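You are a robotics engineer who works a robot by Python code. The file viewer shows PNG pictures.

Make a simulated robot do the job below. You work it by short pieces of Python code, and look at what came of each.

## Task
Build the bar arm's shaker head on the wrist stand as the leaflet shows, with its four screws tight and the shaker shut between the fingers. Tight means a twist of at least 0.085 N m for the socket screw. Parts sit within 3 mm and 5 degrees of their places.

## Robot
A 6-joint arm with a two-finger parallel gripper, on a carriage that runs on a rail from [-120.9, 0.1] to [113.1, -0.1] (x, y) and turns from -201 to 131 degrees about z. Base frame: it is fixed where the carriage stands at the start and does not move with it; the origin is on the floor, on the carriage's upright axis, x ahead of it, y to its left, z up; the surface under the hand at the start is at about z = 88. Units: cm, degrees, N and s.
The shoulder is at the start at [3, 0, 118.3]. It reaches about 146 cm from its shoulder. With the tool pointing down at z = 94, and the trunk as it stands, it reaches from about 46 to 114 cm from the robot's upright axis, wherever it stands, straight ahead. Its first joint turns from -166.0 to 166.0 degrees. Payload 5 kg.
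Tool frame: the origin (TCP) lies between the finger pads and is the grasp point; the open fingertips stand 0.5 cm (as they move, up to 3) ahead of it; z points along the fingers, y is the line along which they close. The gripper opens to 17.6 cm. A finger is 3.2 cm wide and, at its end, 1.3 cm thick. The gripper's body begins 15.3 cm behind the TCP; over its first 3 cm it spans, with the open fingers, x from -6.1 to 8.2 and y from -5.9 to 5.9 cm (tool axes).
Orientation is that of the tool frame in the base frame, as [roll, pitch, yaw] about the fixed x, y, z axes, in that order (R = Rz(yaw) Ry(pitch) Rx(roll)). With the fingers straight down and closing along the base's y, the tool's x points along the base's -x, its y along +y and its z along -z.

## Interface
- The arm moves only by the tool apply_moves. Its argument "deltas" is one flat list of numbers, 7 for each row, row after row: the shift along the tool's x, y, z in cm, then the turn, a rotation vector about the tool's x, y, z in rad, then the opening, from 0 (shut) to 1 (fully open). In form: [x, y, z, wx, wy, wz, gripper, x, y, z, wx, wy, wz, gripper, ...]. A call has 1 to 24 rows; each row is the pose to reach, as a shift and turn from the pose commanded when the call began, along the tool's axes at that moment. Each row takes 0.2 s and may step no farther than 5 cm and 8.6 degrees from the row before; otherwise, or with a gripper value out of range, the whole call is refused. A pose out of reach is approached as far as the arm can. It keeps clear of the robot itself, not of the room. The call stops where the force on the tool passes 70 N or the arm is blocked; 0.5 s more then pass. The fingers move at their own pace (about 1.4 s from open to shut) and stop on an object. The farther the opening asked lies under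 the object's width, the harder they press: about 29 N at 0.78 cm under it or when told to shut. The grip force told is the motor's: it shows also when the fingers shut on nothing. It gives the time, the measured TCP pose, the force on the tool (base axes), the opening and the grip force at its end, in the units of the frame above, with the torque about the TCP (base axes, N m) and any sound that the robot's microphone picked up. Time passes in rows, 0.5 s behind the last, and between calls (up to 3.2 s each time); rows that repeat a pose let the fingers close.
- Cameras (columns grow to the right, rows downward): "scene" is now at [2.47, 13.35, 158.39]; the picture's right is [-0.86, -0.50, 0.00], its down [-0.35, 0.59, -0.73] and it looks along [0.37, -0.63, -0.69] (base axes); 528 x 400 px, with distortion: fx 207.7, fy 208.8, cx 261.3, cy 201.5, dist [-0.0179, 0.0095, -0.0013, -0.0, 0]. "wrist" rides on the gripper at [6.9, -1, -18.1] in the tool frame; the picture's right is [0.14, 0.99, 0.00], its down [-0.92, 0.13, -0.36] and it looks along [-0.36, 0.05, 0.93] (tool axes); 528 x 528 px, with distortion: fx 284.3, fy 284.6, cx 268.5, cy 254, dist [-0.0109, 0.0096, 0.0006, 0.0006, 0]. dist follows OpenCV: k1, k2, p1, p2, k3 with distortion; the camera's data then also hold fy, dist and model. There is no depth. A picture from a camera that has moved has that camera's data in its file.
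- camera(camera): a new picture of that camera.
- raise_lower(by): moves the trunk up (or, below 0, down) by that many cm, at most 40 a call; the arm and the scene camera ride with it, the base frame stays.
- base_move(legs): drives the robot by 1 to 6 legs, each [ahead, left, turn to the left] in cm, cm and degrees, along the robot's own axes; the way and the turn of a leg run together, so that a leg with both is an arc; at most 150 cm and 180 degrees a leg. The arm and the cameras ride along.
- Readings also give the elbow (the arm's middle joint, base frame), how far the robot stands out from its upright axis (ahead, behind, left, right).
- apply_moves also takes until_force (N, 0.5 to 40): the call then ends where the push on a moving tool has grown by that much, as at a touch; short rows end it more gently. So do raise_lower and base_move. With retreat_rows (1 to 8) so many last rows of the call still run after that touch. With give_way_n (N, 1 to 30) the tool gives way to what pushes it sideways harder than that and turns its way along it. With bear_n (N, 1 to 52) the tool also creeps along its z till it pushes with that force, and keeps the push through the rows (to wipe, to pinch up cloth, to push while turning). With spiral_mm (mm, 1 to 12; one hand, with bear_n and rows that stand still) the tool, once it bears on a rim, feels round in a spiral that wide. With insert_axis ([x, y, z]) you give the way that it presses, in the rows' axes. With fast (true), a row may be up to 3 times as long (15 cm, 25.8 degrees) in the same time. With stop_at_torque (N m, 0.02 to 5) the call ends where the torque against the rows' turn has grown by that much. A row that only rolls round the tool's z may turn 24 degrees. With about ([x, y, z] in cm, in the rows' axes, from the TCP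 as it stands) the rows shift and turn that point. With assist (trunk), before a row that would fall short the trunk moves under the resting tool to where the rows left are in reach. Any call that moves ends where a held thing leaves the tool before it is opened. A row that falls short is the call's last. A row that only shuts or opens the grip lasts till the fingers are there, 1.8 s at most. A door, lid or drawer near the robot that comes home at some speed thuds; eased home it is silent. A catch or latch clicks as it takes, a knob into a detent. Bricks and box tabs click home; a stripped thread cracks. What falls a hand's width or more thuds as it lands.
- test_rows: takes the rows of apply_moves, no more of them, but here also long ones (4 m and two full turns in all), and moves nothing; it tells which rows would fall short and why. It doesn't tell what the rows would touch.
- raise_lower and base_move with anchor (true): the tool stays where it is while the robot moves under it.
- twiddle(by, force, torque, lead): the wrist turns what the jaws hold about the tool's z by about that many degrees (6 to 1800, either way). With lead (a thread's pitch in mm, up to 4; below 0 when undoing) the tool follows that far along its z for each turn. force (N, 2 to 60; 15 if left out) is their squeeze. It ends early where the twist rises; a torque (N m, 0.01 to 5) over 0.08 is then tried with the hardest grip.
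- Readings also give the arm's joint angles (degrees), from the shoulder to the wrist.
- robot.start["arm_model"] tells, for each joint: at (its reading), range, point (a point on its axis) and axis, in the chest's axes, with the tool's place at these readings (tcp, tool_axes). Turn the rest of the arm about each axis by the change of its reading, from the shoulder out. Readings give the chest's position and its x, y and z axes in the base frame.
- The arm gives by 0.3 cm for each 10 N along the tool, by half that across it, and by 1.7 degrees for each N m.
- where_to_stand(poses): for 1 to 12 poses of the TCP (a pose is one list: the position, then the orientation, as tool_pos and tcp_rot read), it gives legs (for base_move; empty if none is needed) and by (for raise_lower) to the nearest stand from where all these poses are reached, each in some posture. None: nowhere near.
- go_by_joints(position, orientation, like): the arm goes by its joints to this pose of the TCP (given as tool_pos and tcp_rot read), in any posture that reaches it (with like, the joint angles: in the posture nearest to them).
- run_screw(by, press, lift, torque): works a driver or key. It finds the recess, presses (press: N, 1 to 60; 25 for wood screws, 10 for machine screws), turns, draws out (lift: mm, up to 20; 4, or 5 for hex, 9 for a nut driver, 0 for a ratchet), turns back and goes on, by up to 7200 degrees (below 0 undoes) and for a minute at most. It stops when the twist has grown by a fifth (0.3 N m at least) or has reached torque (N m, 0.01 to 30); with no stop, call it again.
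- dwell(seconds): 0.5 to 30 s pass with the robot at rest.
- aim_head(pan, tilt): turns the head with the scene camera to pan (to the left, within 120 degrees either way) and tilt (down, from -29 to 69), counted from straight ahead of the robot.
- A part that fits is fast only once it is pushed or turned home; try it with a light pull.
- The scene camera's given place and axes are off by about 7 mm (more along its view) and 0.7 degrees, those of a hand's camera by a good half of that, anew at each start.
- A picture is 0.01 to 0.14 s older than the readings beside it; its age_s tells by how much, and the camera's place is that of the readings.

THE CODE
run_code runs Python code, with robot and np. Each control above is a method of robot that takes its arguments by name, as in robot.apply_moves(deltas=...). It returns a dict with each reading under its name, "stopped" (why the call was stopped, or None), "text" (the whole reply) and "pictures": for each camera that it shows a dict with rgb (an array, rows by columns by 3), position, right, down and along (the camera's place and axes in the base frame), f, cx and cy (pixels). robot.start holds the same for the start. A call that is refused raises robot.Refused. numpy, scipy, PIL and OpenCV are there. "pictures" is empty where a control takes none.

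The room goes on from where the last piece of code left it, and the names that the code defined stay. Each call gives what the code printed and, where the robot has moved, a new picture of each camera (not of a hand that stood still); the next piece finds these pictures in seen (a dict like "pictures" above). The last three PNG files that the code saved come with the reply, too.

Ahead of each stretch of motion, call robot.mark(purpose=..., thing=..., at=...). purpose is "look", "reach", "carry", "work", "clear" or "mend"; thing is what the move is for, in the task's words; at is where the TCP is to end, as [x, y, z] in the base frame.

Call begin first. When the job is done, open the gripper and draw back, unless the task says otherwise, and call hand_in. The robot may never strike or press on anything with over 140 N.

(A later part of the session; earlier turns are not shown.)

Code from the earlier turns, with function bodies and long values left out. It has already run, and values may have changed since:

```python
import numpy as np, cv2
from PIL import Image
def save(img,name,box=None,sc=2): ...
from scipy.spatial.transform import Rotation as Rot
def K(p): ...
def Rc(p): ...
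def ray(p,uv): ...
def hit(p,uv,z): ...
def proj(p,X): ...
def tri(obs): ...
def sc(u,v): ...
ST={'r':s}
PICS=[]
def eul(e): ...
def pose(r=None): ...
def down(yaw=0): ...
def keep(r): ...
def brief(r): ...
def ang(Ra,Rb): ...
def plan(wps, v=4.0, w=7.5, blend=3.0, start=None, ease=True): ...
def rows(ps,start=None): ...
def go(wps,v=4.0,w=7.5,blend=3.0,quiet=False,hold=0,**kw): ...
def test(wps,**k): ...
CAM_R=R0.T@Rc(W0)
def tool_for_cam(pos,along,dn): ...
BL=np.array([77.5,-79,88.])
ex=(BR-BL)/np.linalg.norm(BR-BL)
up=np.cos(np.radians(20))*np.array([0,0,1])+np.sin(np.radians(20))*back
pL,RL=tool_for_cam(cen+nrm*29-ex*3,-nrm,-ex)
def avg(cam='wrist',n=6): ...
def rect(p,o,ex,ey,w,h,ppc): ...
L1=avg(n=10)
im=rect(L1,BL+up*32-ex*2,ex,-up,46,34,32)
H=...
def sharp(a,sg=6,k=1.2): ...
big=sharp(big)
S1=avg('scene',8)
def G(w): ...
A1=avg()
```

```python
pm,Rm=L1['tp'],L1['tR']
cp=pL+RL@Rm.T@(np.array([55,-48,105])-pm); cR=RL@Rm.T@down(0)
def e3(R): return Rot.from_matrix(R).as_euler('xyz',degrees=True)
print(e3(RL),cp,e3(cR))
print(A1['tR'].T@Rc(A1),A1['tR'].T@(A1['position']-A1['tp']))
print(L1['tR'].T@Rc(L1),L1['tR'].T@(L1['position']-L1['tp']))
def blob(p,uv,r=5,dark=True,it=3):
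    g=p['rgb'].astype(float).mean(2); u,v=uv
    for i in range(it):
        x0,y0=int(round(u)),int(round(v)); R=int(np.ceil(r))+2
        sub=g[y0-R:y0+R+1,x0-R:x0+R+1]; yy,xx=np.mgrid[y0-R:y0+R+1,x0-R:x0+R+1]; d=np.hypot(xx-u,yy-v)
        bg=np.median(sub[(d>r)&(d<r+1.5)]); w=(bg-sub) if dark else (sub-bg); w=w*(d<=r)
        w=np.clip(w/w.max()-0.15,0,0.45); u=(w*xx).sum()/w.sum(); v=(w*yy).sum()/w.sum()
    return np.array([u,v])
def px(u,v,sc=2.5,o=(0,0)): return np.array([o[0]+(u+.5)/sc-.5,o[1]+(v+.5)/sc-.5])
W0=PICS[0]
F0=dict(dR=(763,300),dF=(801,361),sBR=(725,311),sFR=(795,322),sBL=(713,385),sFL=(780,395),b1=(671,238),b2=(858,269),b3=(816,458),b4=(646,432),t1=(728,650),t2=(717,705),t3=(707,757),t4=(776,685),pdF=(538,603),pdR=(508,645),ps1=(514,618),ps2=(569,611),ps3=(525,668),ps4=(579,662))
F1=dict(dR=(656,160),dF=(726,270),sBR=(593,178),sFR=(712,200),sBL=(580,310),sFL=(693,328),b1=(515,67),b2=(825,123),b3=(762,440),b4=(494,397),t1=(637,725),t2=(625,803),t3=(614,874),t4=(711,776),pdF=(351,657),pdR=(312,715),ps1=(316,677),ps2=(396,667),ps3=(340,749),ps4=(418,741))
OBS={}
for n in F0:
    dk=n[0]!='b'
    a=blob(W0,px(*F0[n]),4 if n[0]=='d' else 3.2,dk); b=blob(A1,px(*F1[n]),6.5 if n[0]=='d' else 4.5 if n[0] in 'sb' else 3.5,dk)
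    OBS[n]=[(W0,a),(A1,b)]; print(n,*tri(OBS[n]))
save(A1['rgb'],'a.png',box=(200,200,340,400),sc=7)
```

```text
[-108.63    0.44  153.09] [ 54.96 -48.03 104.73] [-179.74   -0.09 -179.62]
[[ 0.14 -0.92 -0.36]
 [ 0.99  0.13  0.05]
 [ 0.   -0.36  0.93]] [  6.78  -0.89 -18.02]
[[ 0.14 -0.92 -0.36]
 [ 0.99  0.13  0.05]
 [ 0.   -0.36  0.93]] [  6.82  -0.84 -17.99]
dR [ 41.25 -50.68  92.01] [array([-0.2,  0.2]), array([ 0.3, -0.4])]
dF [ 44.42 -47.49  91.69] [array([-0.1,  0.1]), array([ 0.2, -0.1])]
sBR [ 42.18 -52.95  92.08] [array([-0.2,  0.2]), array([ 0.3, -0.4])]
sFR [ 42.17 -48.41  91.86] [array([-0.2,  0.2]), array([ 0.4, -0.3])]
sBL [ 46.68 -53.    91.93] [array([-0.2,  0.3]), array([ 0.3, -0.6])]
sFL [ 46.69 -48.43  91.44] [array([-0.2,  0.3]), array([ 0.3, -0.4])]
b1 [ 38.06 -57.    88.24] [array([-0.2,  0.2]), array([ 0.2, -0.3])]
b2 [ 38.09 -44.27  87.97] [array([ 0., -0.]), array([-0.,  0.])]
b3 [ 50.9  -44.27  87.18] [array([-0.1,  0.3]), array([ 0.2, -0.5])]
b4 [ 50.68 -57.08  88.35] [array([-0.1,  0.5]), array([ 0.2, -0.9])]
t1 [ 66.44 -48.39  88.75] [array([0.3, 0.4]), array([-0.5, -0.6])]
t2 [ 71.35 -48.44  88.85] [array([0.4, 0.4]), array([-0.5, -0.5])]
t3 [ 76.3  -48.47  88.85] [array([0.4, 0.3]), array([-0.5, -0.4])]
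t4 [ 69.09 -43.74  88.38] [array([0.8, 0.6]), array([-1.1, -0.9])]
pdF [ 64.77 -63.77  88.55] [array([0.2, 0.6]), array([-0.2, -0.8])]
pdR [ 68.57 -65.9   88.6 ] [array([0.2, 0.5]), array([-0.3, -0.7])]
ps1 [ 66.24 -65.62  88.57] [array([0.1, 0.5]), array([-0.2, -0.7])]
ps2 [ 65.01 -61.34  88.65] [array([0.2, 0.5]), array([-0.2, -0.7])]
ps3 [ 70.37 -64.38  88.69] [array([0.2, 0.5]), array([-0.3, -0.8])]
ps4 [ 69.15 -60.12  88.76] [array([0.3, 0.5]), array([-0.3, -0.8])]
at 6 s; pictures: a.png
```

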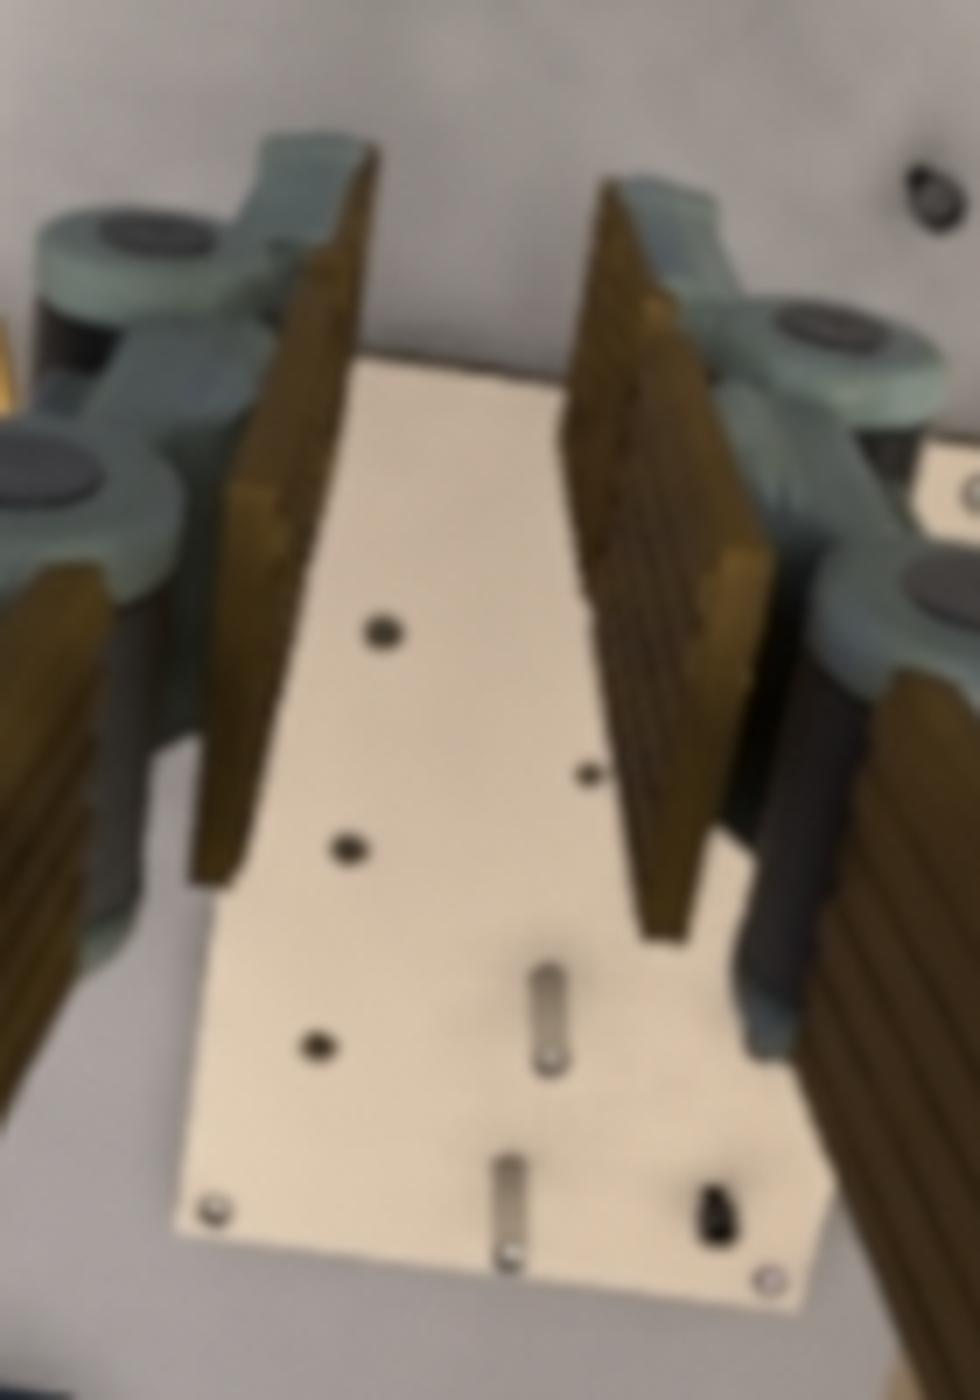

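```python
np.set_printoptions(precision=4)
for i in range(3):
    r=robot.camera(camera='wrist'); print(r.keys(), r['text']); p=r['pictures']['wrist']; print(p['position'],p['right'],p['down'],p['along'])
for p in PICS+[L1,A1]:
    print(p['position'],p['tp'],p['tR'].T@(p['position']-p['tp']),np.degrees(Rot.from_matrix(p['tR'].T@Rc(p)@CAM_R.T).as_rotvec()))
```

```text
dict_keys(['stopped', 'text', 'taken', 'pictures']) taken
[ 48.21 -48.77 122.86] [-0.1474  0.989  -0.0097] [0.9238 0.1412 0.3559] [ 0.3535  0.0435 -0.9345]
dict_keys(['stopped', 'text', 'taken', 'pictures']) taken
[ 48.21 -48.77 122.86] [-0.1474  0.989  -0.0097] [0.9238 0.1412 0.3559] [ 0.3535  0.0435 -0.9345]
dict_keys(['stopped', 'text', 'taken', 'pictures']) taken
[ 48.21 -48.77 122.86] [-0.1474  0.989  -0.0097] [0.9238 0.1412 0.3559] [ 0.3535  0.0435 -0.9345]
[ 45.55 -55.82 141.54] [ 52.53 -54.93 123.48] [  6.98  -0.89 -18.06] [ 0. -0. -0.]
[ 61.22 -55.74 112.18] [ 59.64 -73.77 105.61] [  6.8194  -0.8365 -17.9872] [-0.0024 -0.0011  0.0456]
[ 48.21 -48.77 122.86] [ 54.89 -48.02 104.8 ] [  6.7795  -0.8921 -18.0164] [-0.0311 -0.0463 -0.1107]
at 6 s; pictures: none, as the robot has not moved
```

```python
np.set_printoptions(precision=2)
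CAM_t=np.array([6.87,-0.9,-18.04])
def toolcam(p):
    q=dict(p); q['position']=CAM_t; q['right'],q['down'],q['along']=CAM_R.T; return q
TC=toolcam(A1)
def hitp(p,uv,ax,val):
    d=ray(p,uv); o=np.array(p['position']); return o+d*(val-o[ax])/d[ax]
o=(200,200)
for n,uv,x in [('Lnear',(378,145),1.6),('Rnear',(603,180),1.6),('Rfar',(559,440),-1.6),('Lfar',(345,400),-1.6)]:
    print(n,hitp(TC,px(*uv,7,o),0,x),hitp(TC,px(*uv,7,o),0,x*0.9))
for n,uv in [('Rfar top',(645,940)),('Rnear top',(712,550)),('Lnear top',(278,490)),('Lfar top',(235,885))]:
    print(n,hitp(TC,px(*uv,7,o),0,1.6 if 'near' in n else -1.6))
for b,t in [((548,978),(550,1058)),((510,1168),(510,1253))]:
    B=hit(A1,px(*b,7,o),88.85); print(B,hitp(A1,px(*t,7,o),0,B[0]))
save(W0['rgb'],'a.png',box=(260,190,370,400),sc=7)
```

```text
Lnear [ 1.6  -1.27  2.06] [ 1.44 -1.28  2.67]
Rnear [1.6  1.08 1.88] [1.44 1.14 2.49]
Rfar [-1.6   1.14  2.51] [-1.44  1.1   2.12]
Lfar [-1.6  -1.3   2.87] [-1.44 -1.29  2.48]
Rfar top [-1.6   1.43 -6.42]
Rnear top [ 1.6   1.29 -6.73]
Lnear top [ 1.6  -1.46 -6.66]
Lfar top [-1.6  -1.47 -6.34]
[ 73.9  -43.91  88.85] [ 73.9  -43.92  91.3 ]
[ 78.91 -43.93  88.85] [ 78.91 -43.94  91.25]
at 6 s; pictures: a.png
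```

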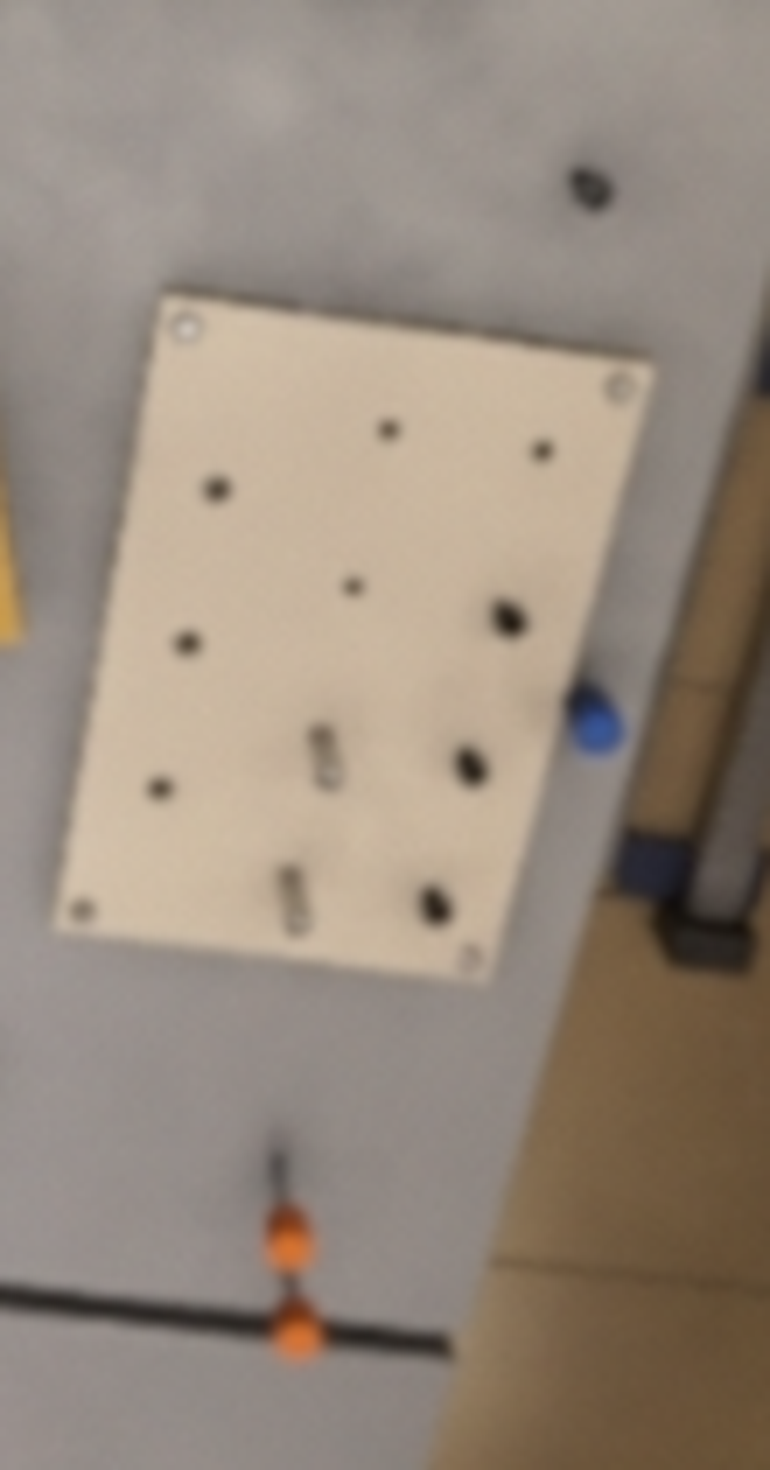

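```python
ST['cmd']=(cp,cR)
def cmd(): return ST['cmd'][0].copy(),ST['cmd'][1].copy()
def go(wps,v=4.0,w=7.5,blend=3.0,quiet=False,hold=0,ease=True,**kw):
    ps=plan(wps,v,w,blend,start=cmd(),ease=ease); ps+= [ps[-1]]*hold
    return run(ps,quiet,**kw)
def run(ps,quiet=False,**kw):
    nch=int(np.ceil(len(ps)/24)); sz=int(np.ceil(len(ps)/nch))
    for i in range(0,len(ps),sz):
        ch=ps[i:i+sz]; r=keep(robot.apply_moves(deltas=rows(ch,cmd()),**kw)); ST['g']=ch[-1][2]; ST['cmd']=(np.array(ch[-1][0],float),ch[-1][1])
        if r['stopped'] or 'bear_n' in kw or 'give_way_n' in kw:
            ST['cmd']=pose()
        if r['stopped']: break
    if not quiet or r['stopped']: brief(r)
    return r
def test(wps):
    ps=[(np.array(p,float),R,1.0) for p,R,g in wps]; r=robot.test_rows(deltas=rows(ps,cmd())); print(r['text']); return r
r=go([([72,-44.3,99],down(0),G(2.0)),([73.9,-43.9,95.8],down(0),G(2.0))])
A2=avg(); save(A2['rgb'],'a.png',sc=2.5); save(A2['rgb'],'b.png',box=(200,200,340,340),sc=7)
print(A2['tR'].T@(A2['position']-A2['tp']))
```

```text
{'time': 7.6, 'stopped': None, 'tool_pos': [73.85, -43.82, 95.86], 'tcp_rot': [179.8, -0.5, -179.7], 'ft_force': [-0.9, -0.5, -0.3], 'moment': [-0.02, -0.05, 0.01], 'width': 2.05, 'gripper_force': 0.0, 'joint angles': [31.7, 44.8, 0.0, 93.6, -0.1, 42.0, -31.9]}
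  > joints allow a turn about the tool's z of: [200.0, -140.0]
[  6.92  -0.86 -17.94]
at 8 s; pictures: scene, wrist, a.png, b.png
```

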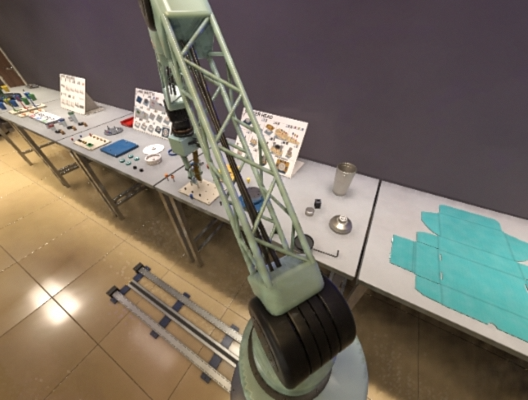

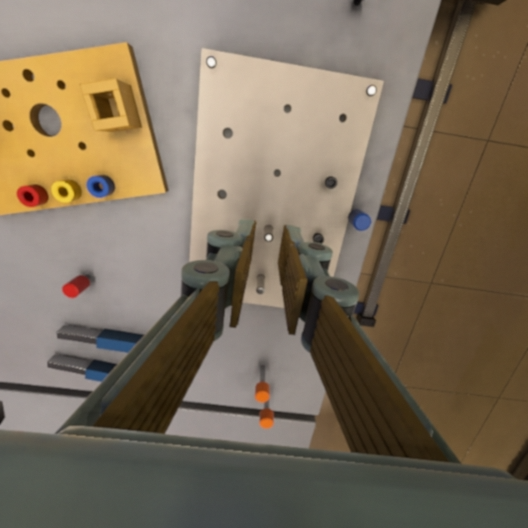

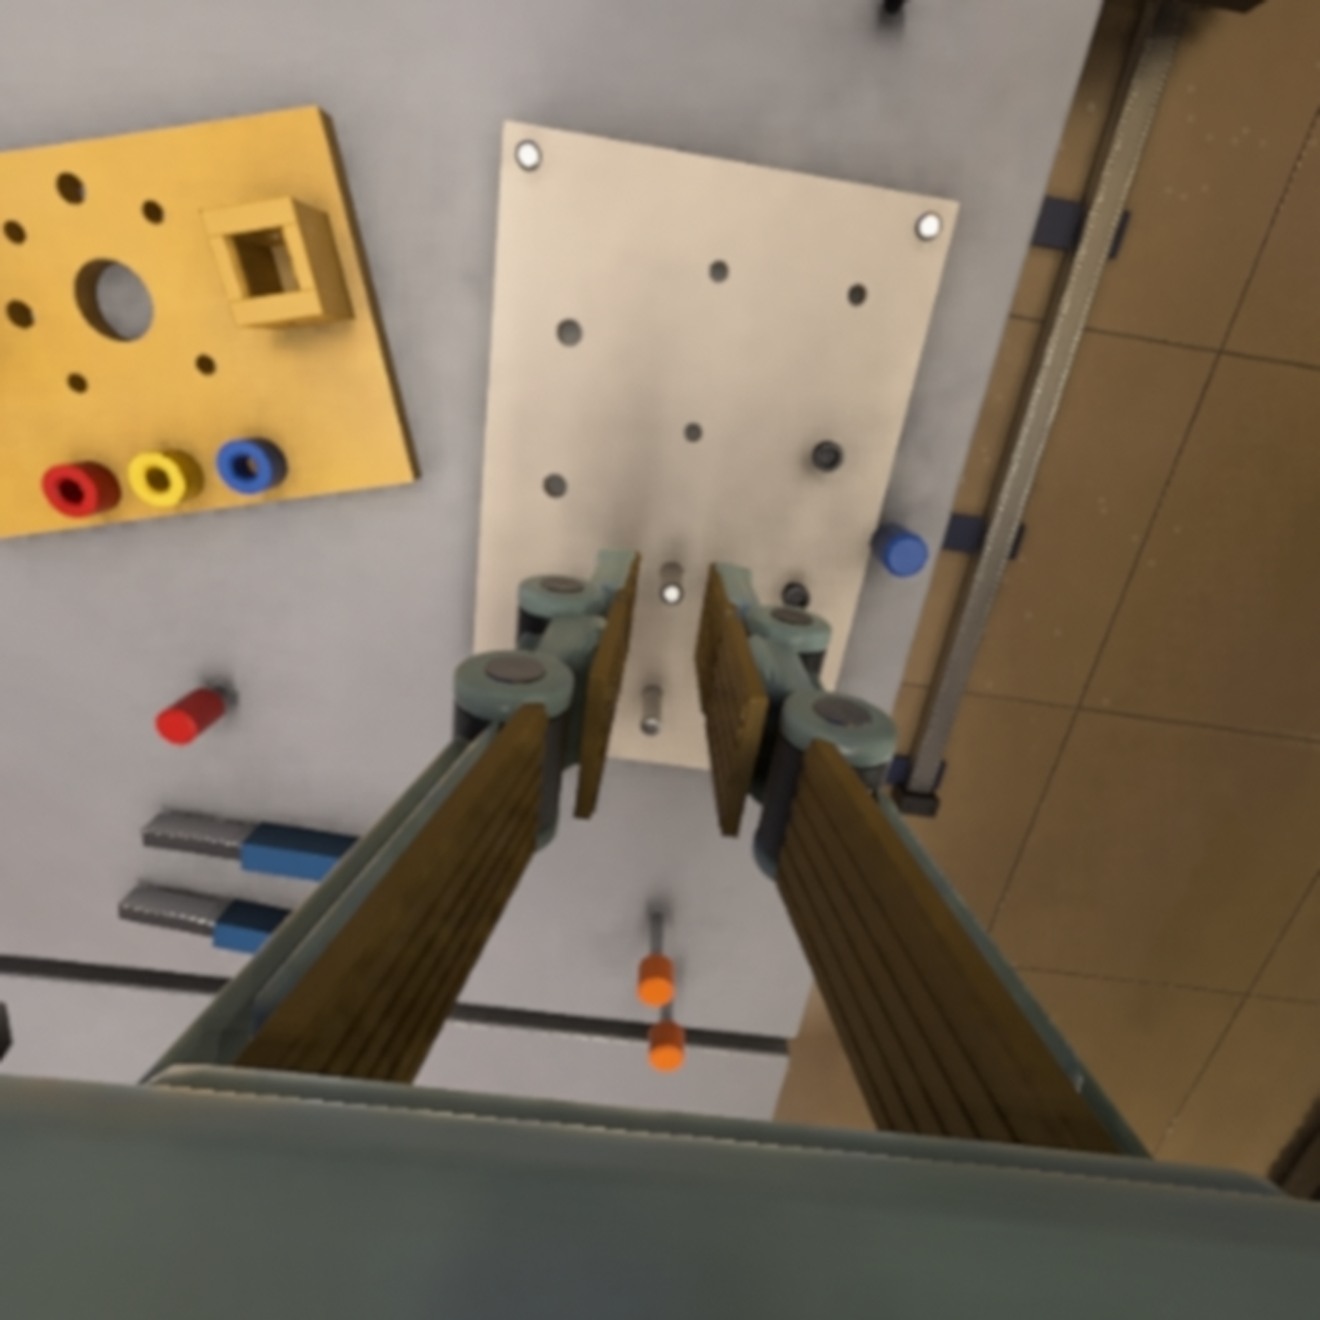

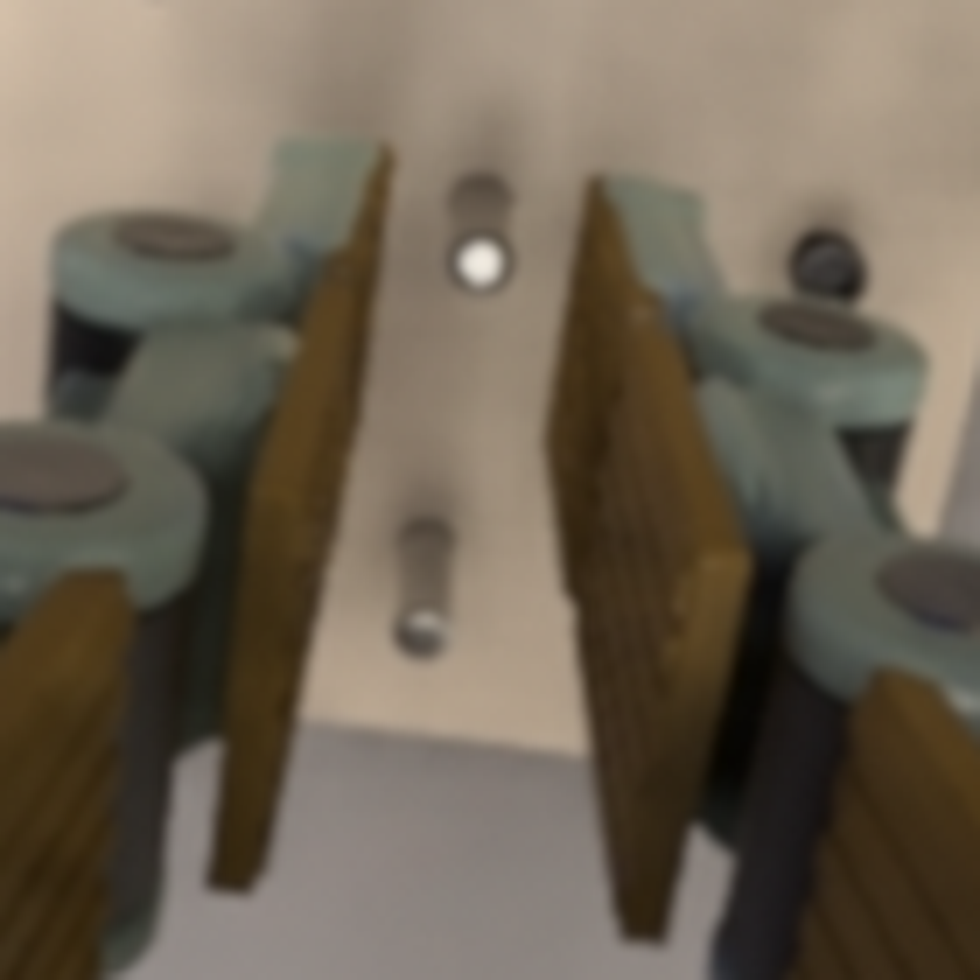

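```python
from scipy.optimize import least_squares
F2=dict(t1=(569,332),t2=(555,486),t4=(693,432),t5=(719,271),t6=(857,295),pdF=(70,187),pdR=(20,314),ps1=(14,232),ps2=(153,211),ps3=(77,383),ps4=(206,365))
for n in F2:
    if n in('pdR','ps1'): continue
    OBS.setdefault(n,[]).append((A2,blob(A2,px(*F2[n]),8 if n in('pdF','t1','t2') else 6)))
OBS['t5'].append((W0,blob(W0,px(389,430,7,(260,190)),3)));OBS['t6'].append((W0,blob(W0,px(542,451,7,(260,190)),3)))
OBS['tb1']=[(A2,blob(A2,px(528,155),4.5,False)),(W0,px(186,328,7,(260,190)))]
OBS['tb2']=[(A2,blob(A2,px(929,226),4.5,False)),(W0,px(619,388,7,(260,190))),(A1,px(851,676))]
OBS['dw1']=[(A2,px(481,263,7,o)),(A1,px(550,1059,7,o)),(W0,px(329,778,7,(260,190)))]
OBS['dw2']=[(A2,px(421,634,7,o)),(A1,px(510,1253,7,o)),(W0,px(296,922,7,(260,190)))]
GROUPS=[['dR','dF','sBR','sFR','sBL','sFL'],['b1','b2','b3','b4'],['t1','t2','t3','t4','t5','t6'],['pdF','pdR','ps1','ps2','ps3','ps4']]
HE={'r':np.zeros(3),'t':np.zeros(3)}; MAP={}
def fproj(p,Rw,pos,X):
    c=(np.atleast_2d(X)-pos)@Rw; x=c[:,0]/c[:,2];y=c[:,1]/c[:,2]; k1,k2,p1,p2,k3=p['dist']; r2=x*x+y*y; f=1+k1*r2+k2*r2**2
    return np.stack([(x*f+2*p1*x*y+p2*(r2+2*x*x))*p['f']+p['cx'],(y*f+p1*(r2+2*y*y)+2*p2*x*y)*p['fy']+p['cy']],1)
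def raw(p):  # tool pose: mean of the tool reading and what the camera's data imply
    Rt=Rot.from_matrix(np.array([p['tR'],Rc(p)@CAM_R.T])).mean().as_matrix()
    return 0.5*(p['tp']+p['position']-Rt@CAM_t),Rt
def campose(tp,tR,hr=None,ht=None):
    hr=HE['r'] if hr is None else hr; ht=HE['t'] if ht is None else ht
    return tR@Rot.from_rotvec(hr).as_matrix()@CAM_R, tp+tR@(CAM_t+ht)
def cal(p):
    tp,tR=p.get('fit') or raw(p); Rw,pos=campose(tp,tR); q=dict(p); q['position']=pos; q['right'],q['down'],q['along']=Rw.T; return q
def BA(verbose=True,sp=0.06,sr=0.07,spx=0.3):
    names=[n for n in OBS if len(OBS[n])>=2 or any(n in g for g in GROUPS)]; views=[]
    for n in names:
        for p,uv in OBS[n]:
            if not any(p is q for q in views): views.append(p)
    RAW=[raw(p) for p in views]; nv=len(views)
    X0=np.array([MAP[n] if n in MAP else tri([(cal(p),uv) for p,uv in OBS[n]])[0] for n in names])
    per=[[(i,uv) for i,n in enumerate(names) for p,uv in OBS[n] if p is v] for v in views]
    IDX=[np.array([a for a,b in l]) for l in per]; UV=[np.array([b for a,b in l]) for l in per]
    GI=[[names.index(n) for n in g if n in names] for g in GROUPS]
    def un(x): return x[:3],x[3:6],x[6:6+6*nv].reshape(nv,6),x[6+6*nv:].reshape(-1,3)
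    def res(x):
        hr,ht,V,X=un(x); out=[]
        for k,p in enumerate(views):
            Rw,pos=campose(RAW[k][0]+V[k,:3],Rot.from_rotvec(V[k,3:]).as_matrix()@RAW[k][1],hr,ht)
            out.append(((fproj(p,Rw,pos,X[IDX[k]])-UV[k])/spx).ravel())
        out+=[hr/np.radians(0.4),ht/0.35,V[:,:3].ravel()/sp,V[:,3:].ravel()/np.radians(sr)]
        for g in GI:
            if g: out.append((X[g,2]-X[g,2].mean())/0.01)
        return np.concatenate(out)
    x0=np.concatenate([HE['r'],HE['t'],np.zeros(6*nv),X0.ravel()])
    sol=least_squares(res,x0,loss='soft_l1',f_scale=2.0,x_scale='jac'); hr,ht,V,X=un(sol.x); HE['r'],HE['t']=hr,ht
    sd=np.sqrt(np.diag(np.linalg.inv(sol.jac.T@sol.jac)))
    for n,x in zip(names,X): MAP[n]=x
    print('he rot',np.degrees(hr),'+-',np.degrees(sd[:3]),'t',ht,'+-',sd[3:6])
    for k,p in enumerate(views):
        p['fit']=(RAW[k][0]+V[k,:3],Rot.from_rotvec(V[k,3:]).as_matrix()@RAW[k][1]); q=cal(p); e=proj(q,X[IDX[k]])-UV[k]
        j=np.argmax(np.linalg.norm(e,axis=1))
        if verbose: print(k,len(e),V[k,:3],np.degrees(V[k,3:]),'rms',np.sqrt((e**2).mean()).round(2),'worst',names[IDX[k][j]],e[j])
    if verbose>1:
        for n,x,q in zip(names,X,un(sd)[3]): print(n,x,q)
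BA(2)
```

```text
he rot [-0.26 -0.34 -0.33] +- [0.21 0.16 0.25] t [-0.   -0.01 -0.01] +- [0.35 0.35 0.35]
0 26 [-0.    0.01  0.01] [ 0.02 -0.    0.01] rms 0.09 worst tb2 [0.33 0.01]
1 23 [0.01 0.01 0.01] [-0.   -0.   -0.02] rms 0.24 worst t4 [-1.6   0.02]
2 13 [-0.01 -0.02 -0.01] [-0.01 -0.    0.02] rms 0.09 worst t4 [ 0.39 -0.06]
dR [ 41.61 -50.55  92.81] [0.36 0.38 0.41]
dF [ 44.7  -47.44  92.81] [0.36 0.38 0.41]
sBR [ 42.52 -52.76  92.81] [0.37 0.38 0.41]
sFR [ 42.52 -48.34  92.81] [0.36 0.38 0.41]
sBL [ 46.93 -52.78  92.81] [0.36 0.38 0.41]
sFL [ 46.93 -48.35  92.81] [0.36 0.38 0.41]
b1 [ 38.51 -56.74  88.96] [0.37 0.4  0.41]
b2 [ 38.51 -44.29  88.96] [0.37 0.4  0.41]
b3 [ 50.96 -44.34  88.96] [0.36 0.38 0.41]
b4 [ 50.92 -56.79  88.96] [0.37 0.38 0.41]
t1 [ 66.72 -48.09  88.8 ] [0.37 0.37 0.37]
t2 [ 71.72 -48.09  88.8 ] [0.37 0.37 0.37]
t3 [ 76.71 -48.1   88.8 ] [0.38 0.37 0.37]
t4 [ 69.22 -43.57  88.8 ] [0.36 0.37 0.37]
pdF [ 64.98 -63.39  88.87] [0.38 0.37 0.37]
pdR [ 68.8  -65.53  88.87] [0.38 0.37 0.37]
ps1 [ 66.45 -65.24  88.87] [0.38 0.37 0.37]
ps2 [ 65.23 -61.02  88.87] [0.37 0.37 0.37]
ps3 [ 70.66 -64.03  88.87] [0.38 0.37 0.37]
ps4 [ 69.45 -59.81  88.87] [0.37 0.37 0.37]
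t5 [ 64.23 -43.59  88.8 ] [0.36 0.37 0.37]
t6 [ 64.23 -39.09  88.8 ] [0.36 0.37 0.37]
tb1 [ 62.03 -49.78  88.93] [0.37 0.37 0.38]
tb2 [ 62.02 -37.36  88.91] [0.36 0.37 0.37]
dw1 [ 74.29 -43.6   91.17] [0.37 0.37 0.39]
dw2 [ 79.41 -43.6   91.06] [0.38 0.37 0.41]
at 8 s; pictures: none, as the robot has not moved
```

```python
OBS['t4']=[x for x in OBS['t4'] if x[0] is not A1]
save(L1['rgb'],'a.png',box=(80,195,170,295),sc=10); save(L1['rgb'],'b.png',box=(370,235,460,335),sc=10)
save(A2['rgb'],'c.png',box=(235,210,305,280),sc=14)
```

```text
at 8 s; pictures: a.png, b.png, c.png
```

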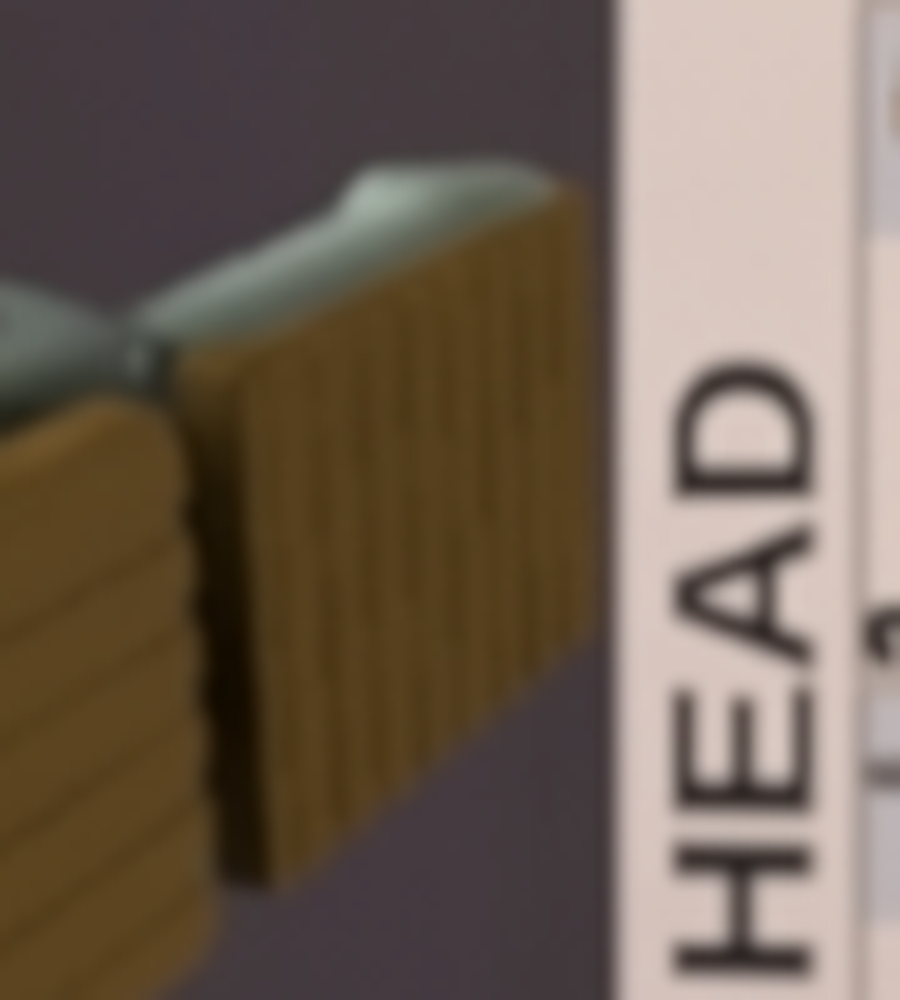

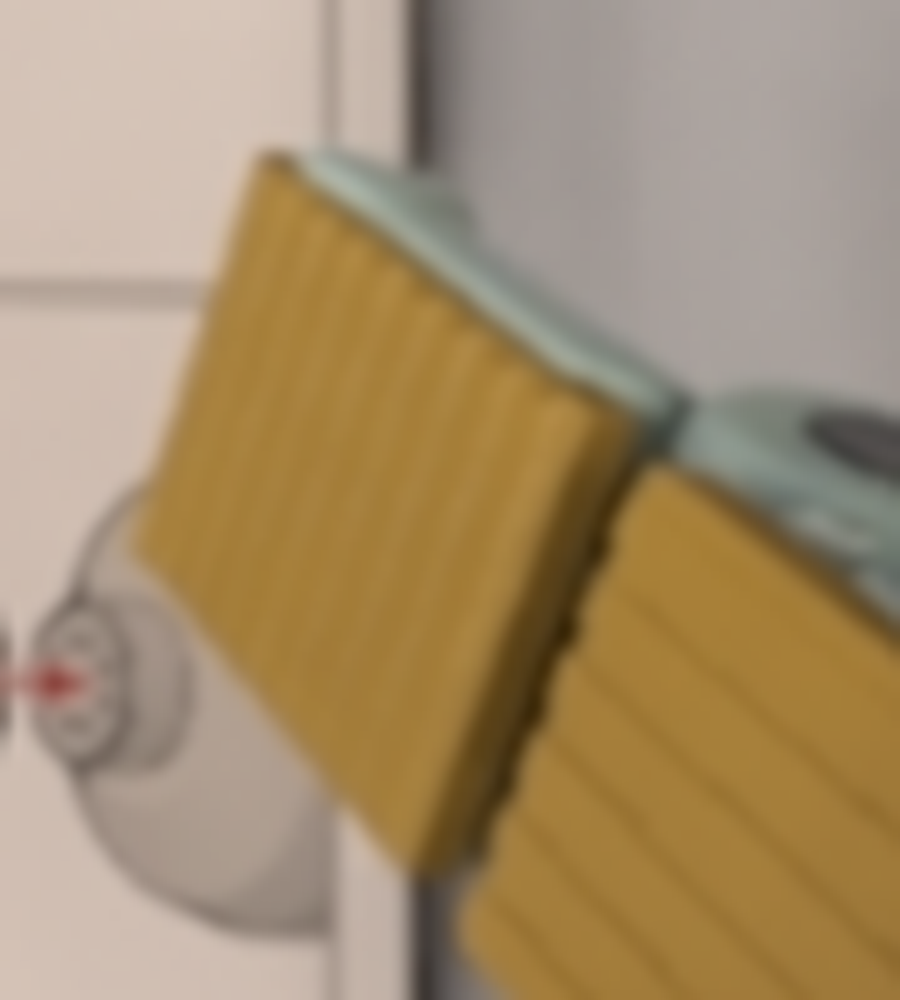

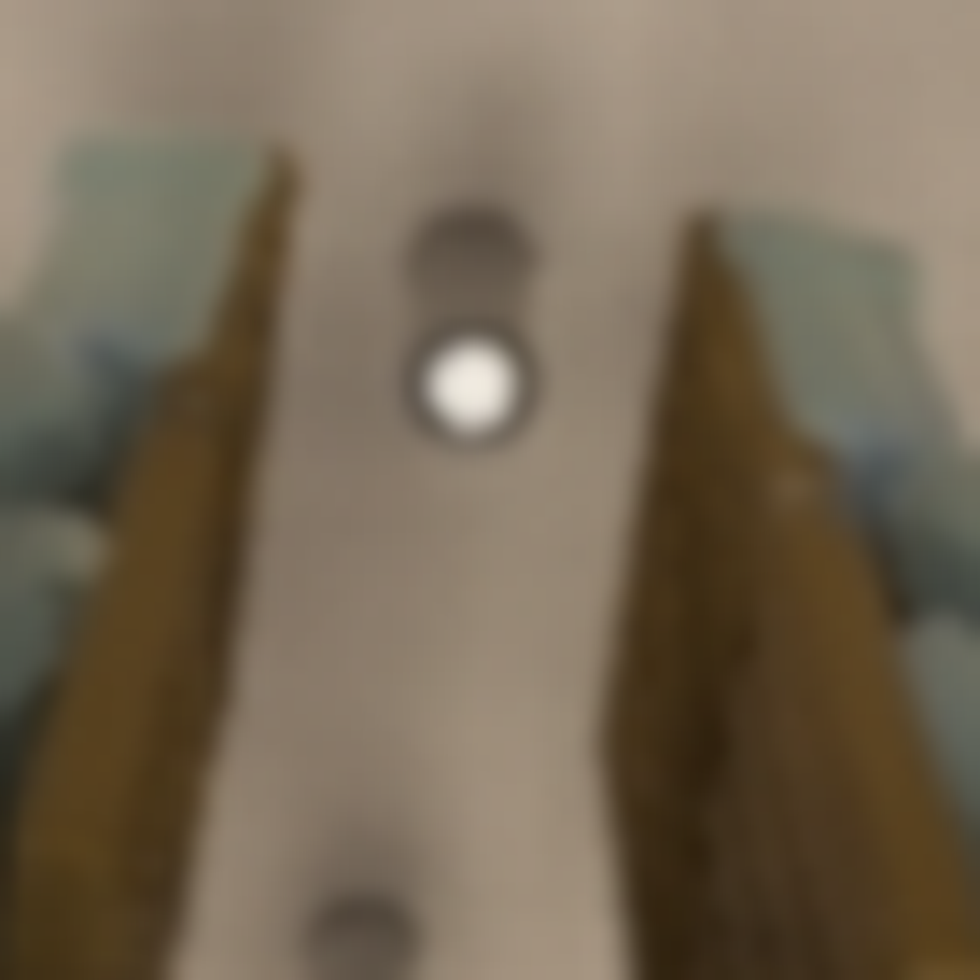

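```python
PADS=[(px(585,188,10,(80,195)),1,-1,0),(px(592,637,10,(80,195)),-1,-1,0),(px(257,148,10,(370,235)),1,1,0),(px(131,549,10,(370,235)),-1,1,0),
(px(303,152,14,(235,210)),1,-1,1),(px(232,680,14,(235,210)),-1,-1,1),(px(683,212,14,(235,210)),1,1,1),(px(598,738,14,(235,210)),-1,1,1)]
def padres(x):
    hr=x[:3];ht=x[3:6]; Rw,pos=campose(np.zeros(3),np.eye(3),hr,ht); out=[]
    for uv,sx,sy,k in PADS:
        X=[sx*x[6],sy*(8.8 if k==0 else 1.01),0.5 if k==0 else x[7]]
        out+=list((fproj(A2,Rw,pos,np.array(X))[0]-uv)/0.4)
    return np.concatenate([out,(hr-HE['r'])/np.radians(0.2),ht/0.4])
sol=least_squares(padres,np.r_[HE['r'],0,0,0,1.5,2.3]); print(np.degrees(sol.x[:3]),sol.x[3:],sol.fun)
```

```text
[-0.32 -0.28 -0.32] [ 0.28 -0.1   0.15  1.58  2.98] [-0.17  1.04  0.51 -1.35  1.08  0.25 -0.31 -0.16  0.82  0.13  0.69  1.68 -0.96 -1.31 -1.85 -0.34 -0.31  0.26  0.05  0.69 -0.25  0.37]
at 8 s; pictures: none, as the robot has not moved
```

```python
import inspect
PADC={'hw':1.58,'z':2.98}
def padcon(hr,ht):
    Rw,pos=campose(np.zeros(3),np.eye(3),hr,ht)
    X=np.array([[sx*PADC['hw'],sy*(8.8 if k==0 else 1.01),0.5 if k==0 else PADC['z']] for uv,sx,sy,k in PADS])
    return ((fproj(A2,Rw,pos,X)-np.array([q[0] for q in PADS]))/0.7).ravel()
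def BA(verbose=True,sp=0.05,sr=0.07,spx=0.25):
    names=[n for n in OBS if len(OBS[n])>=2 or any(n in g for g in GROUPS)]; views=[]
    for n in names:
        for p,uv in OBS[n]:
            if not any(p is q for q in views): views.append(p)
    RAW=[raw(p) for p in views]; nv=len(views)
    def init(n):
        if n in MAP: return MAP[n]
        if len(OBS[n])>=2: return tri([(cal(p),uv) for p,uv in OBS[n]])[0]
        z=[MAP[m][2] for g in GROUPS if n in g for m in g if m in MAP]; return hit(cal(OBS[n][0][0]),OBS[n][0][1],z[0] if z else 90)
    X0=np.array([init(n) for n in names])
    per=[[(i,uv) for i,n in enumerate(names) for p,uv in OBS[n] if p is v] for v in views]
    IDX=[np.array([a for a,b in l]) for l in per]; UV=[np.array([b for a,b in l]) for l in per]
    GI=[[names.index(n) for n in g if n in names] for g in GROUPS]
    def un(x): return x[:3],x[3:6],x[6:6+6*nv].reshape(nv,6),x[6+6*nv:].reshape(-1,3)
    def res(x):
        hr,ht,V,X=un(x); out=[]; RV=Rot.from_rotvec(V[:,3:]).as_matrix(); HR=Rot.from_rotvec(hr).as_matrix()@CAM_R
        for k,p in enumerate(views):
            tR=RV[k]@RAW[k][1]
            out.append(((fproj(p,tR@HR,RAW[k][0]+V[k,:3]+tR@(CAM_t+ht),X[IDX[k]])-UV[k])/spx).ravel())
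        out+=[hr/np.radians(0.4),ht/0.35,V[:,:3].ravel()/sp,V[:,3:].ravel()/np.radians(sr),padcon(hr,ht)]
        for g in GI:
            if g: out.append((X[g,2]-X[g,2].mean())/0.01)
        return np.concatenate(out)
    x0=np.concatenate([HE['r'],HE['t'],np.zeros(6*nv),X0.ravel()])
    sol=least_squares(res,x0,loss='soft_l1',f_scale=2.0,x_scale='jac',max_nfev=30); hr,ht,V,X=un(sol.x); HE['r'],HE['t']=hr,ht
    sd=np.sqrt(np.diag(np.linalg.inv(sol.jac.T@sol.jac)))
    for n,x in zip(names,X): MAP[n]=x
    print('he rot',np.degrees(hr),'+-',np.degrees(sd[:3]),'t',ht,'+-',sd[3:6])
    for k,p in enumerate(views):
        p['fit']=(RAW[k][0]+V[k,:3],Rot.from_rotvec(V[k,3:]).as_matrix()@RAW[k][1]); q=cal(p); e=proj(q,X[IDX[k]])-UV[k]
        j=np.argmax(np.linalg.norm(e,axis=1))
        if verbose: print(k,len(e),V[k,:3],np.degrees(V[k,3:]),'rms',np.sqrt((e**2).mean()).round(2),'worst',names[IDX[k][j]],e[j])
    if verbose>1:
        for n,x,q in zip(names,X,un(sd)[3]): print(n,x,q)
BA(1)
for n in ('dR','dF','t4','t5','dw1','dw2'): print(n,MAP[n])
tp,tR=A2['fit']; print(tp,e3(tR),'dowel in tool',tR.T@(MAP['dw1']-tp))
```

```text
he rot [-0.29 -0.34 -0.34] +- [0.14 0.13 0.12] t [ 0.3  -0.09  0.15] +- [0.05 0.06 0.05]
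0 26 [-0.    0.    0.01] [ 0.02 -0.    0.01] rms 0.09 worst tb2 [ 0.3 -0. ]
1 22 [0.01 0.02 0.01] [ 0.   -0.01 -0.01] rms 0.05 worst t1 [-0.12  0.02]
2 13 [-0.01 -0.02 -0.02] [-0.02 -0.    0.02] rms 0.04 worst tb2 [-0.12 -0.02]
dR [ 41.31 -50.61  92.66]
dF [ 44.41 -47.5   92.66]
t4 [ 68.92 -43.67  88.67]
t5 [ 63.93 -43.66  88.67]
dw1 [ 73.98 -43.67  91.04]
dw2 [ 79.09 -43.67  90.94]
[ 73.83 -43.83  95.8 ] [ 179.83   -0.37 -179.71] dowel in tool [-0.18  0.14  4.76]
at 8 s; pictures: none, as the robot has not moved
```

```python
def grip(w,n=1,quiet=False):
    p,R=cmd(); return run([(p,R,G(w))]*n,quiet)
r=go([([73.99,-43.73,93.25],down(0),None)],v=1.5,quiet=True)
r=grip(0)
A3=avg(); save(A3['rgb'],'b.png',box=(200,200,340,340),sc=7)
```

```text
{'time': 9.5, 'stopped': None, 'tool_pos': [73.92, -43.65, 93.35], 'tcp_rot': [179.8, -0.1, 179.9], 'ft_force': [-0.2, 0.5, 0.0], 'moment': [-0.02, -0.03, -0.01], 'width': 0.79, 'gripper_force': 28.6, 'joint angles': [31.6, 46.2, 0.0, 94.3, 0.1, 39.6, -31.7]}
  > mean force: [0.18, 0.06, -0.11]
  > joints allow a turn about the tool's z of: [200.0, -140.0]
at 10 s; pictures: scene, wrist, b.png
```

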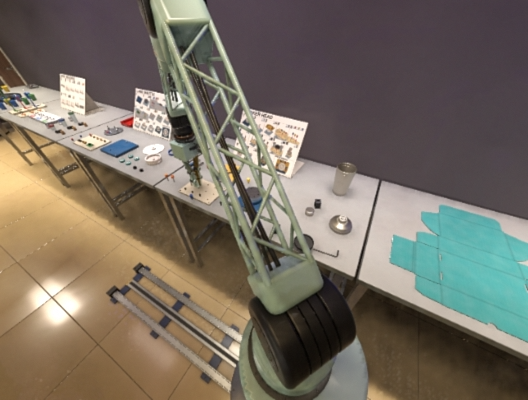

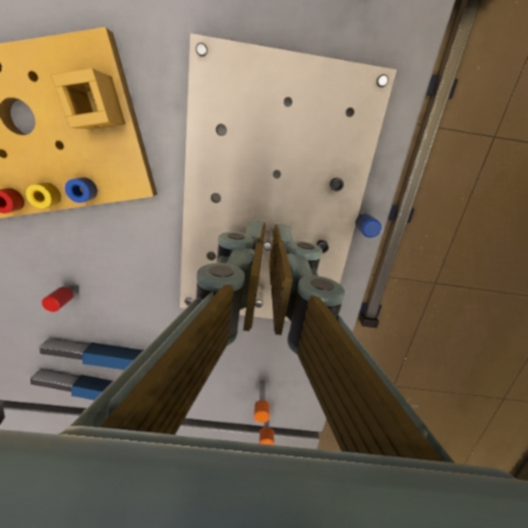

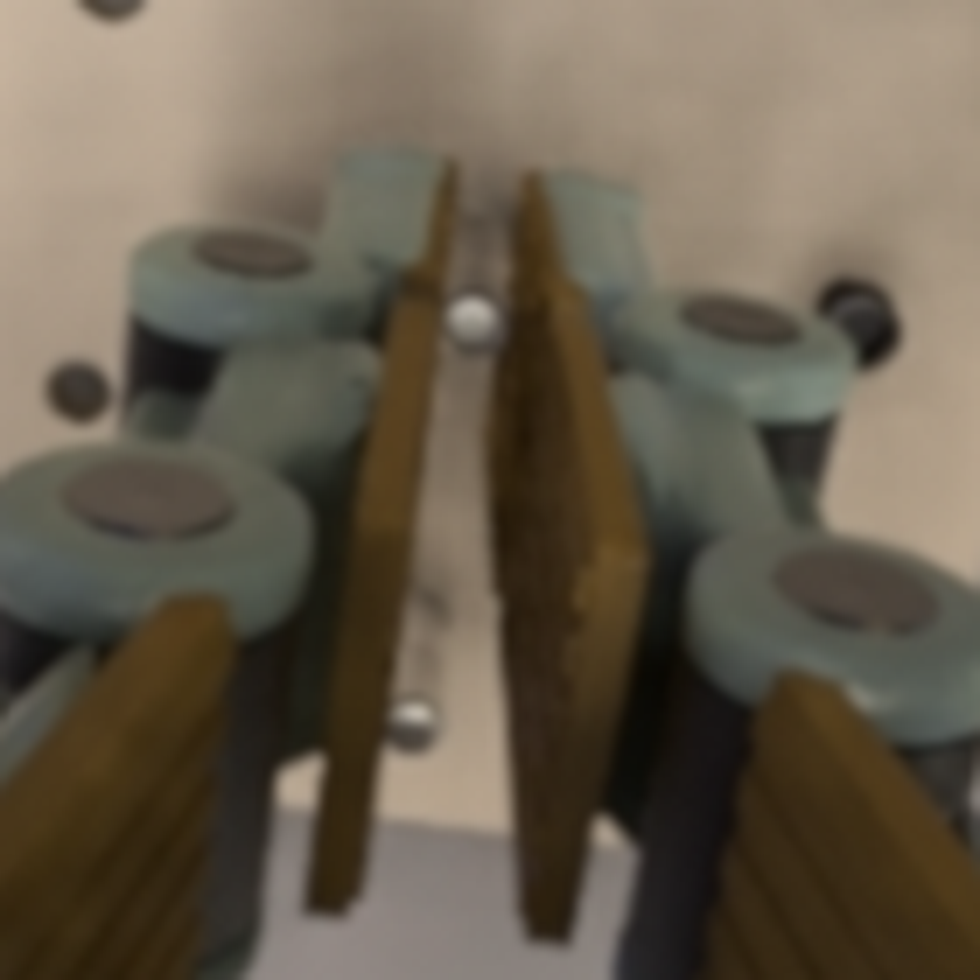

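```python
FEAT={n:(0.33,True) for n in('t1','t2','t3','dR','dF','pdF','pdR')}
FEAT.update({n:(0.25,True) for n in('t4','t5','t6','sBR','sFR','sBL','sFL','ps1','ps2','ps3','ps4')})
FEAT.update({n:(0.27,False) for n in('b1','b2','b3','b4','tb1','tb2')})
def loc(p,names,add=True,tol=3.0,show=True):
    q=cal(p); L=[]
    for n in names:
        uv=proj(q,MAP[n])[0]; d=(MAP[n]-q['position'])@q['along']; rad,dk=FEAT[n]; r=rad*284/d*(1.45 if dk else 1.2)+ (1.0 if dk else 0)
        if not(r+4<uv[0]<523-r and r+4<uv[1]<425): continue
        try: b=blob(p,uv,r,dk,4)
        except Exception: continue
        if np.linalg.norm(b-uv)<tol: L.append((n,b))
    tp,tR=raw(p); X=np.array([MAP[n] for n,b in L]); U=np.array([b for n,b in L])
    def res(x):
        Rw,pos=campose(tp+x[:3],Rot.from_rotvec(x[3:]).as_matrix()@tR)
        return np.r_[((fproj(p,Rw,pos,X)-U)/0.2).ravel(),x[:3]/0.05,x[3:]/np.radians(0.07)]
    sol=least_squares(res,np.zeros(6),loss='soft_l1',x_scale='jac'); x=sol.x
    p['fit']=(tp+x[:3],Rot.from_rotvec(x[3:]).as_matrix()@tR); e=proj(cal(p),X)-U
    if show: print('fit',p['fit'][0],e3(p['fit'][1]),'d',x[:3],{n:round(float(np.linalg.norm(k)),2) for (n,b),k in zip(L,e)})
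    if add:
        for (n,b),k in zip(L,e):
            if np.linalg.norm(k)<0.6 and not any(a is p for a,_ in OBS[n]): OBS[n].append((p,b))
    return p['fit']
TRAY=['t1','t2','t3','t4','t5','t6','tb1','tb2']; STAND=['dR','dF','sBR','sFR','sBL','sFL','b1','b2','b3','b4']
tp,tR=loc(A3,TRAY+['ps2','ps4'])
top=hit(cal(A3),px(474,320,7,o),91.04); print('top',top)
TIP=tR.T@(np.array([top[0],top[1],88.04])-tp); AX=tR.T@np.array([0,0,-1.]); print('tip in tool',TIP,'top',tR.T@(top-tp))
tgt=MAP['dR']+[0,0,0.7]-down(0)@TIP
robot.mark(purpose='carry',thing='dowel pin',at=[float(tgt[0]),float(tgt[1]),float(tgt[2]-2.5)])
p,R=cmd()
r=go([(p+[0,0,2.0],None,0)],v=1.5,quiet=True)
r=go([(p+[-2,0,6.5],None,0),(tgt+[1.5,0.3,2],None,0),(tgt,None,0)])
A4=avg(); save(A4['rgb'],'b.png',box=(200,170,340,310),sc=7)
```

```text
fit [ 73.93 -43.7   93.29] [179.89  -0.01 179.98] d [-0.   -0.08  0.02] {'t1': 0.08, 't2': 0.15, 't3': 0.51, 't4': 0.12, 't5': 0.09, 't6': 0.07, 'tb1': 0.06, 'tb2': 0.14, 'ps2': 0.12, 'ps4': 0.08}
top [ 73.94 -43.66  91.04]
tip in tool [-0.01  0.04  5.25] top [-0.01  0.04  2.25]
{'time': 12.9, 'stopped': None, 'tool_pos': [41.26, -50.65, 98.67], 'tcp_rot': [179.8, -0.1, 179.9], 'ft_force': [-0.1, -0.2, -0.7], 'moment': [-0.01, 0.02, 0.0], 'width': 0.79, 'gripper_force': 28.6, 'joint angles': [52.9, 31.3, 0.0, 120.9, 0.1, 27.9, -53.0]}
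  > joints allow a turn about the tool's z of: [220.0, -120.0]
at 13 s; pictures: scene, wrist, b.png
```

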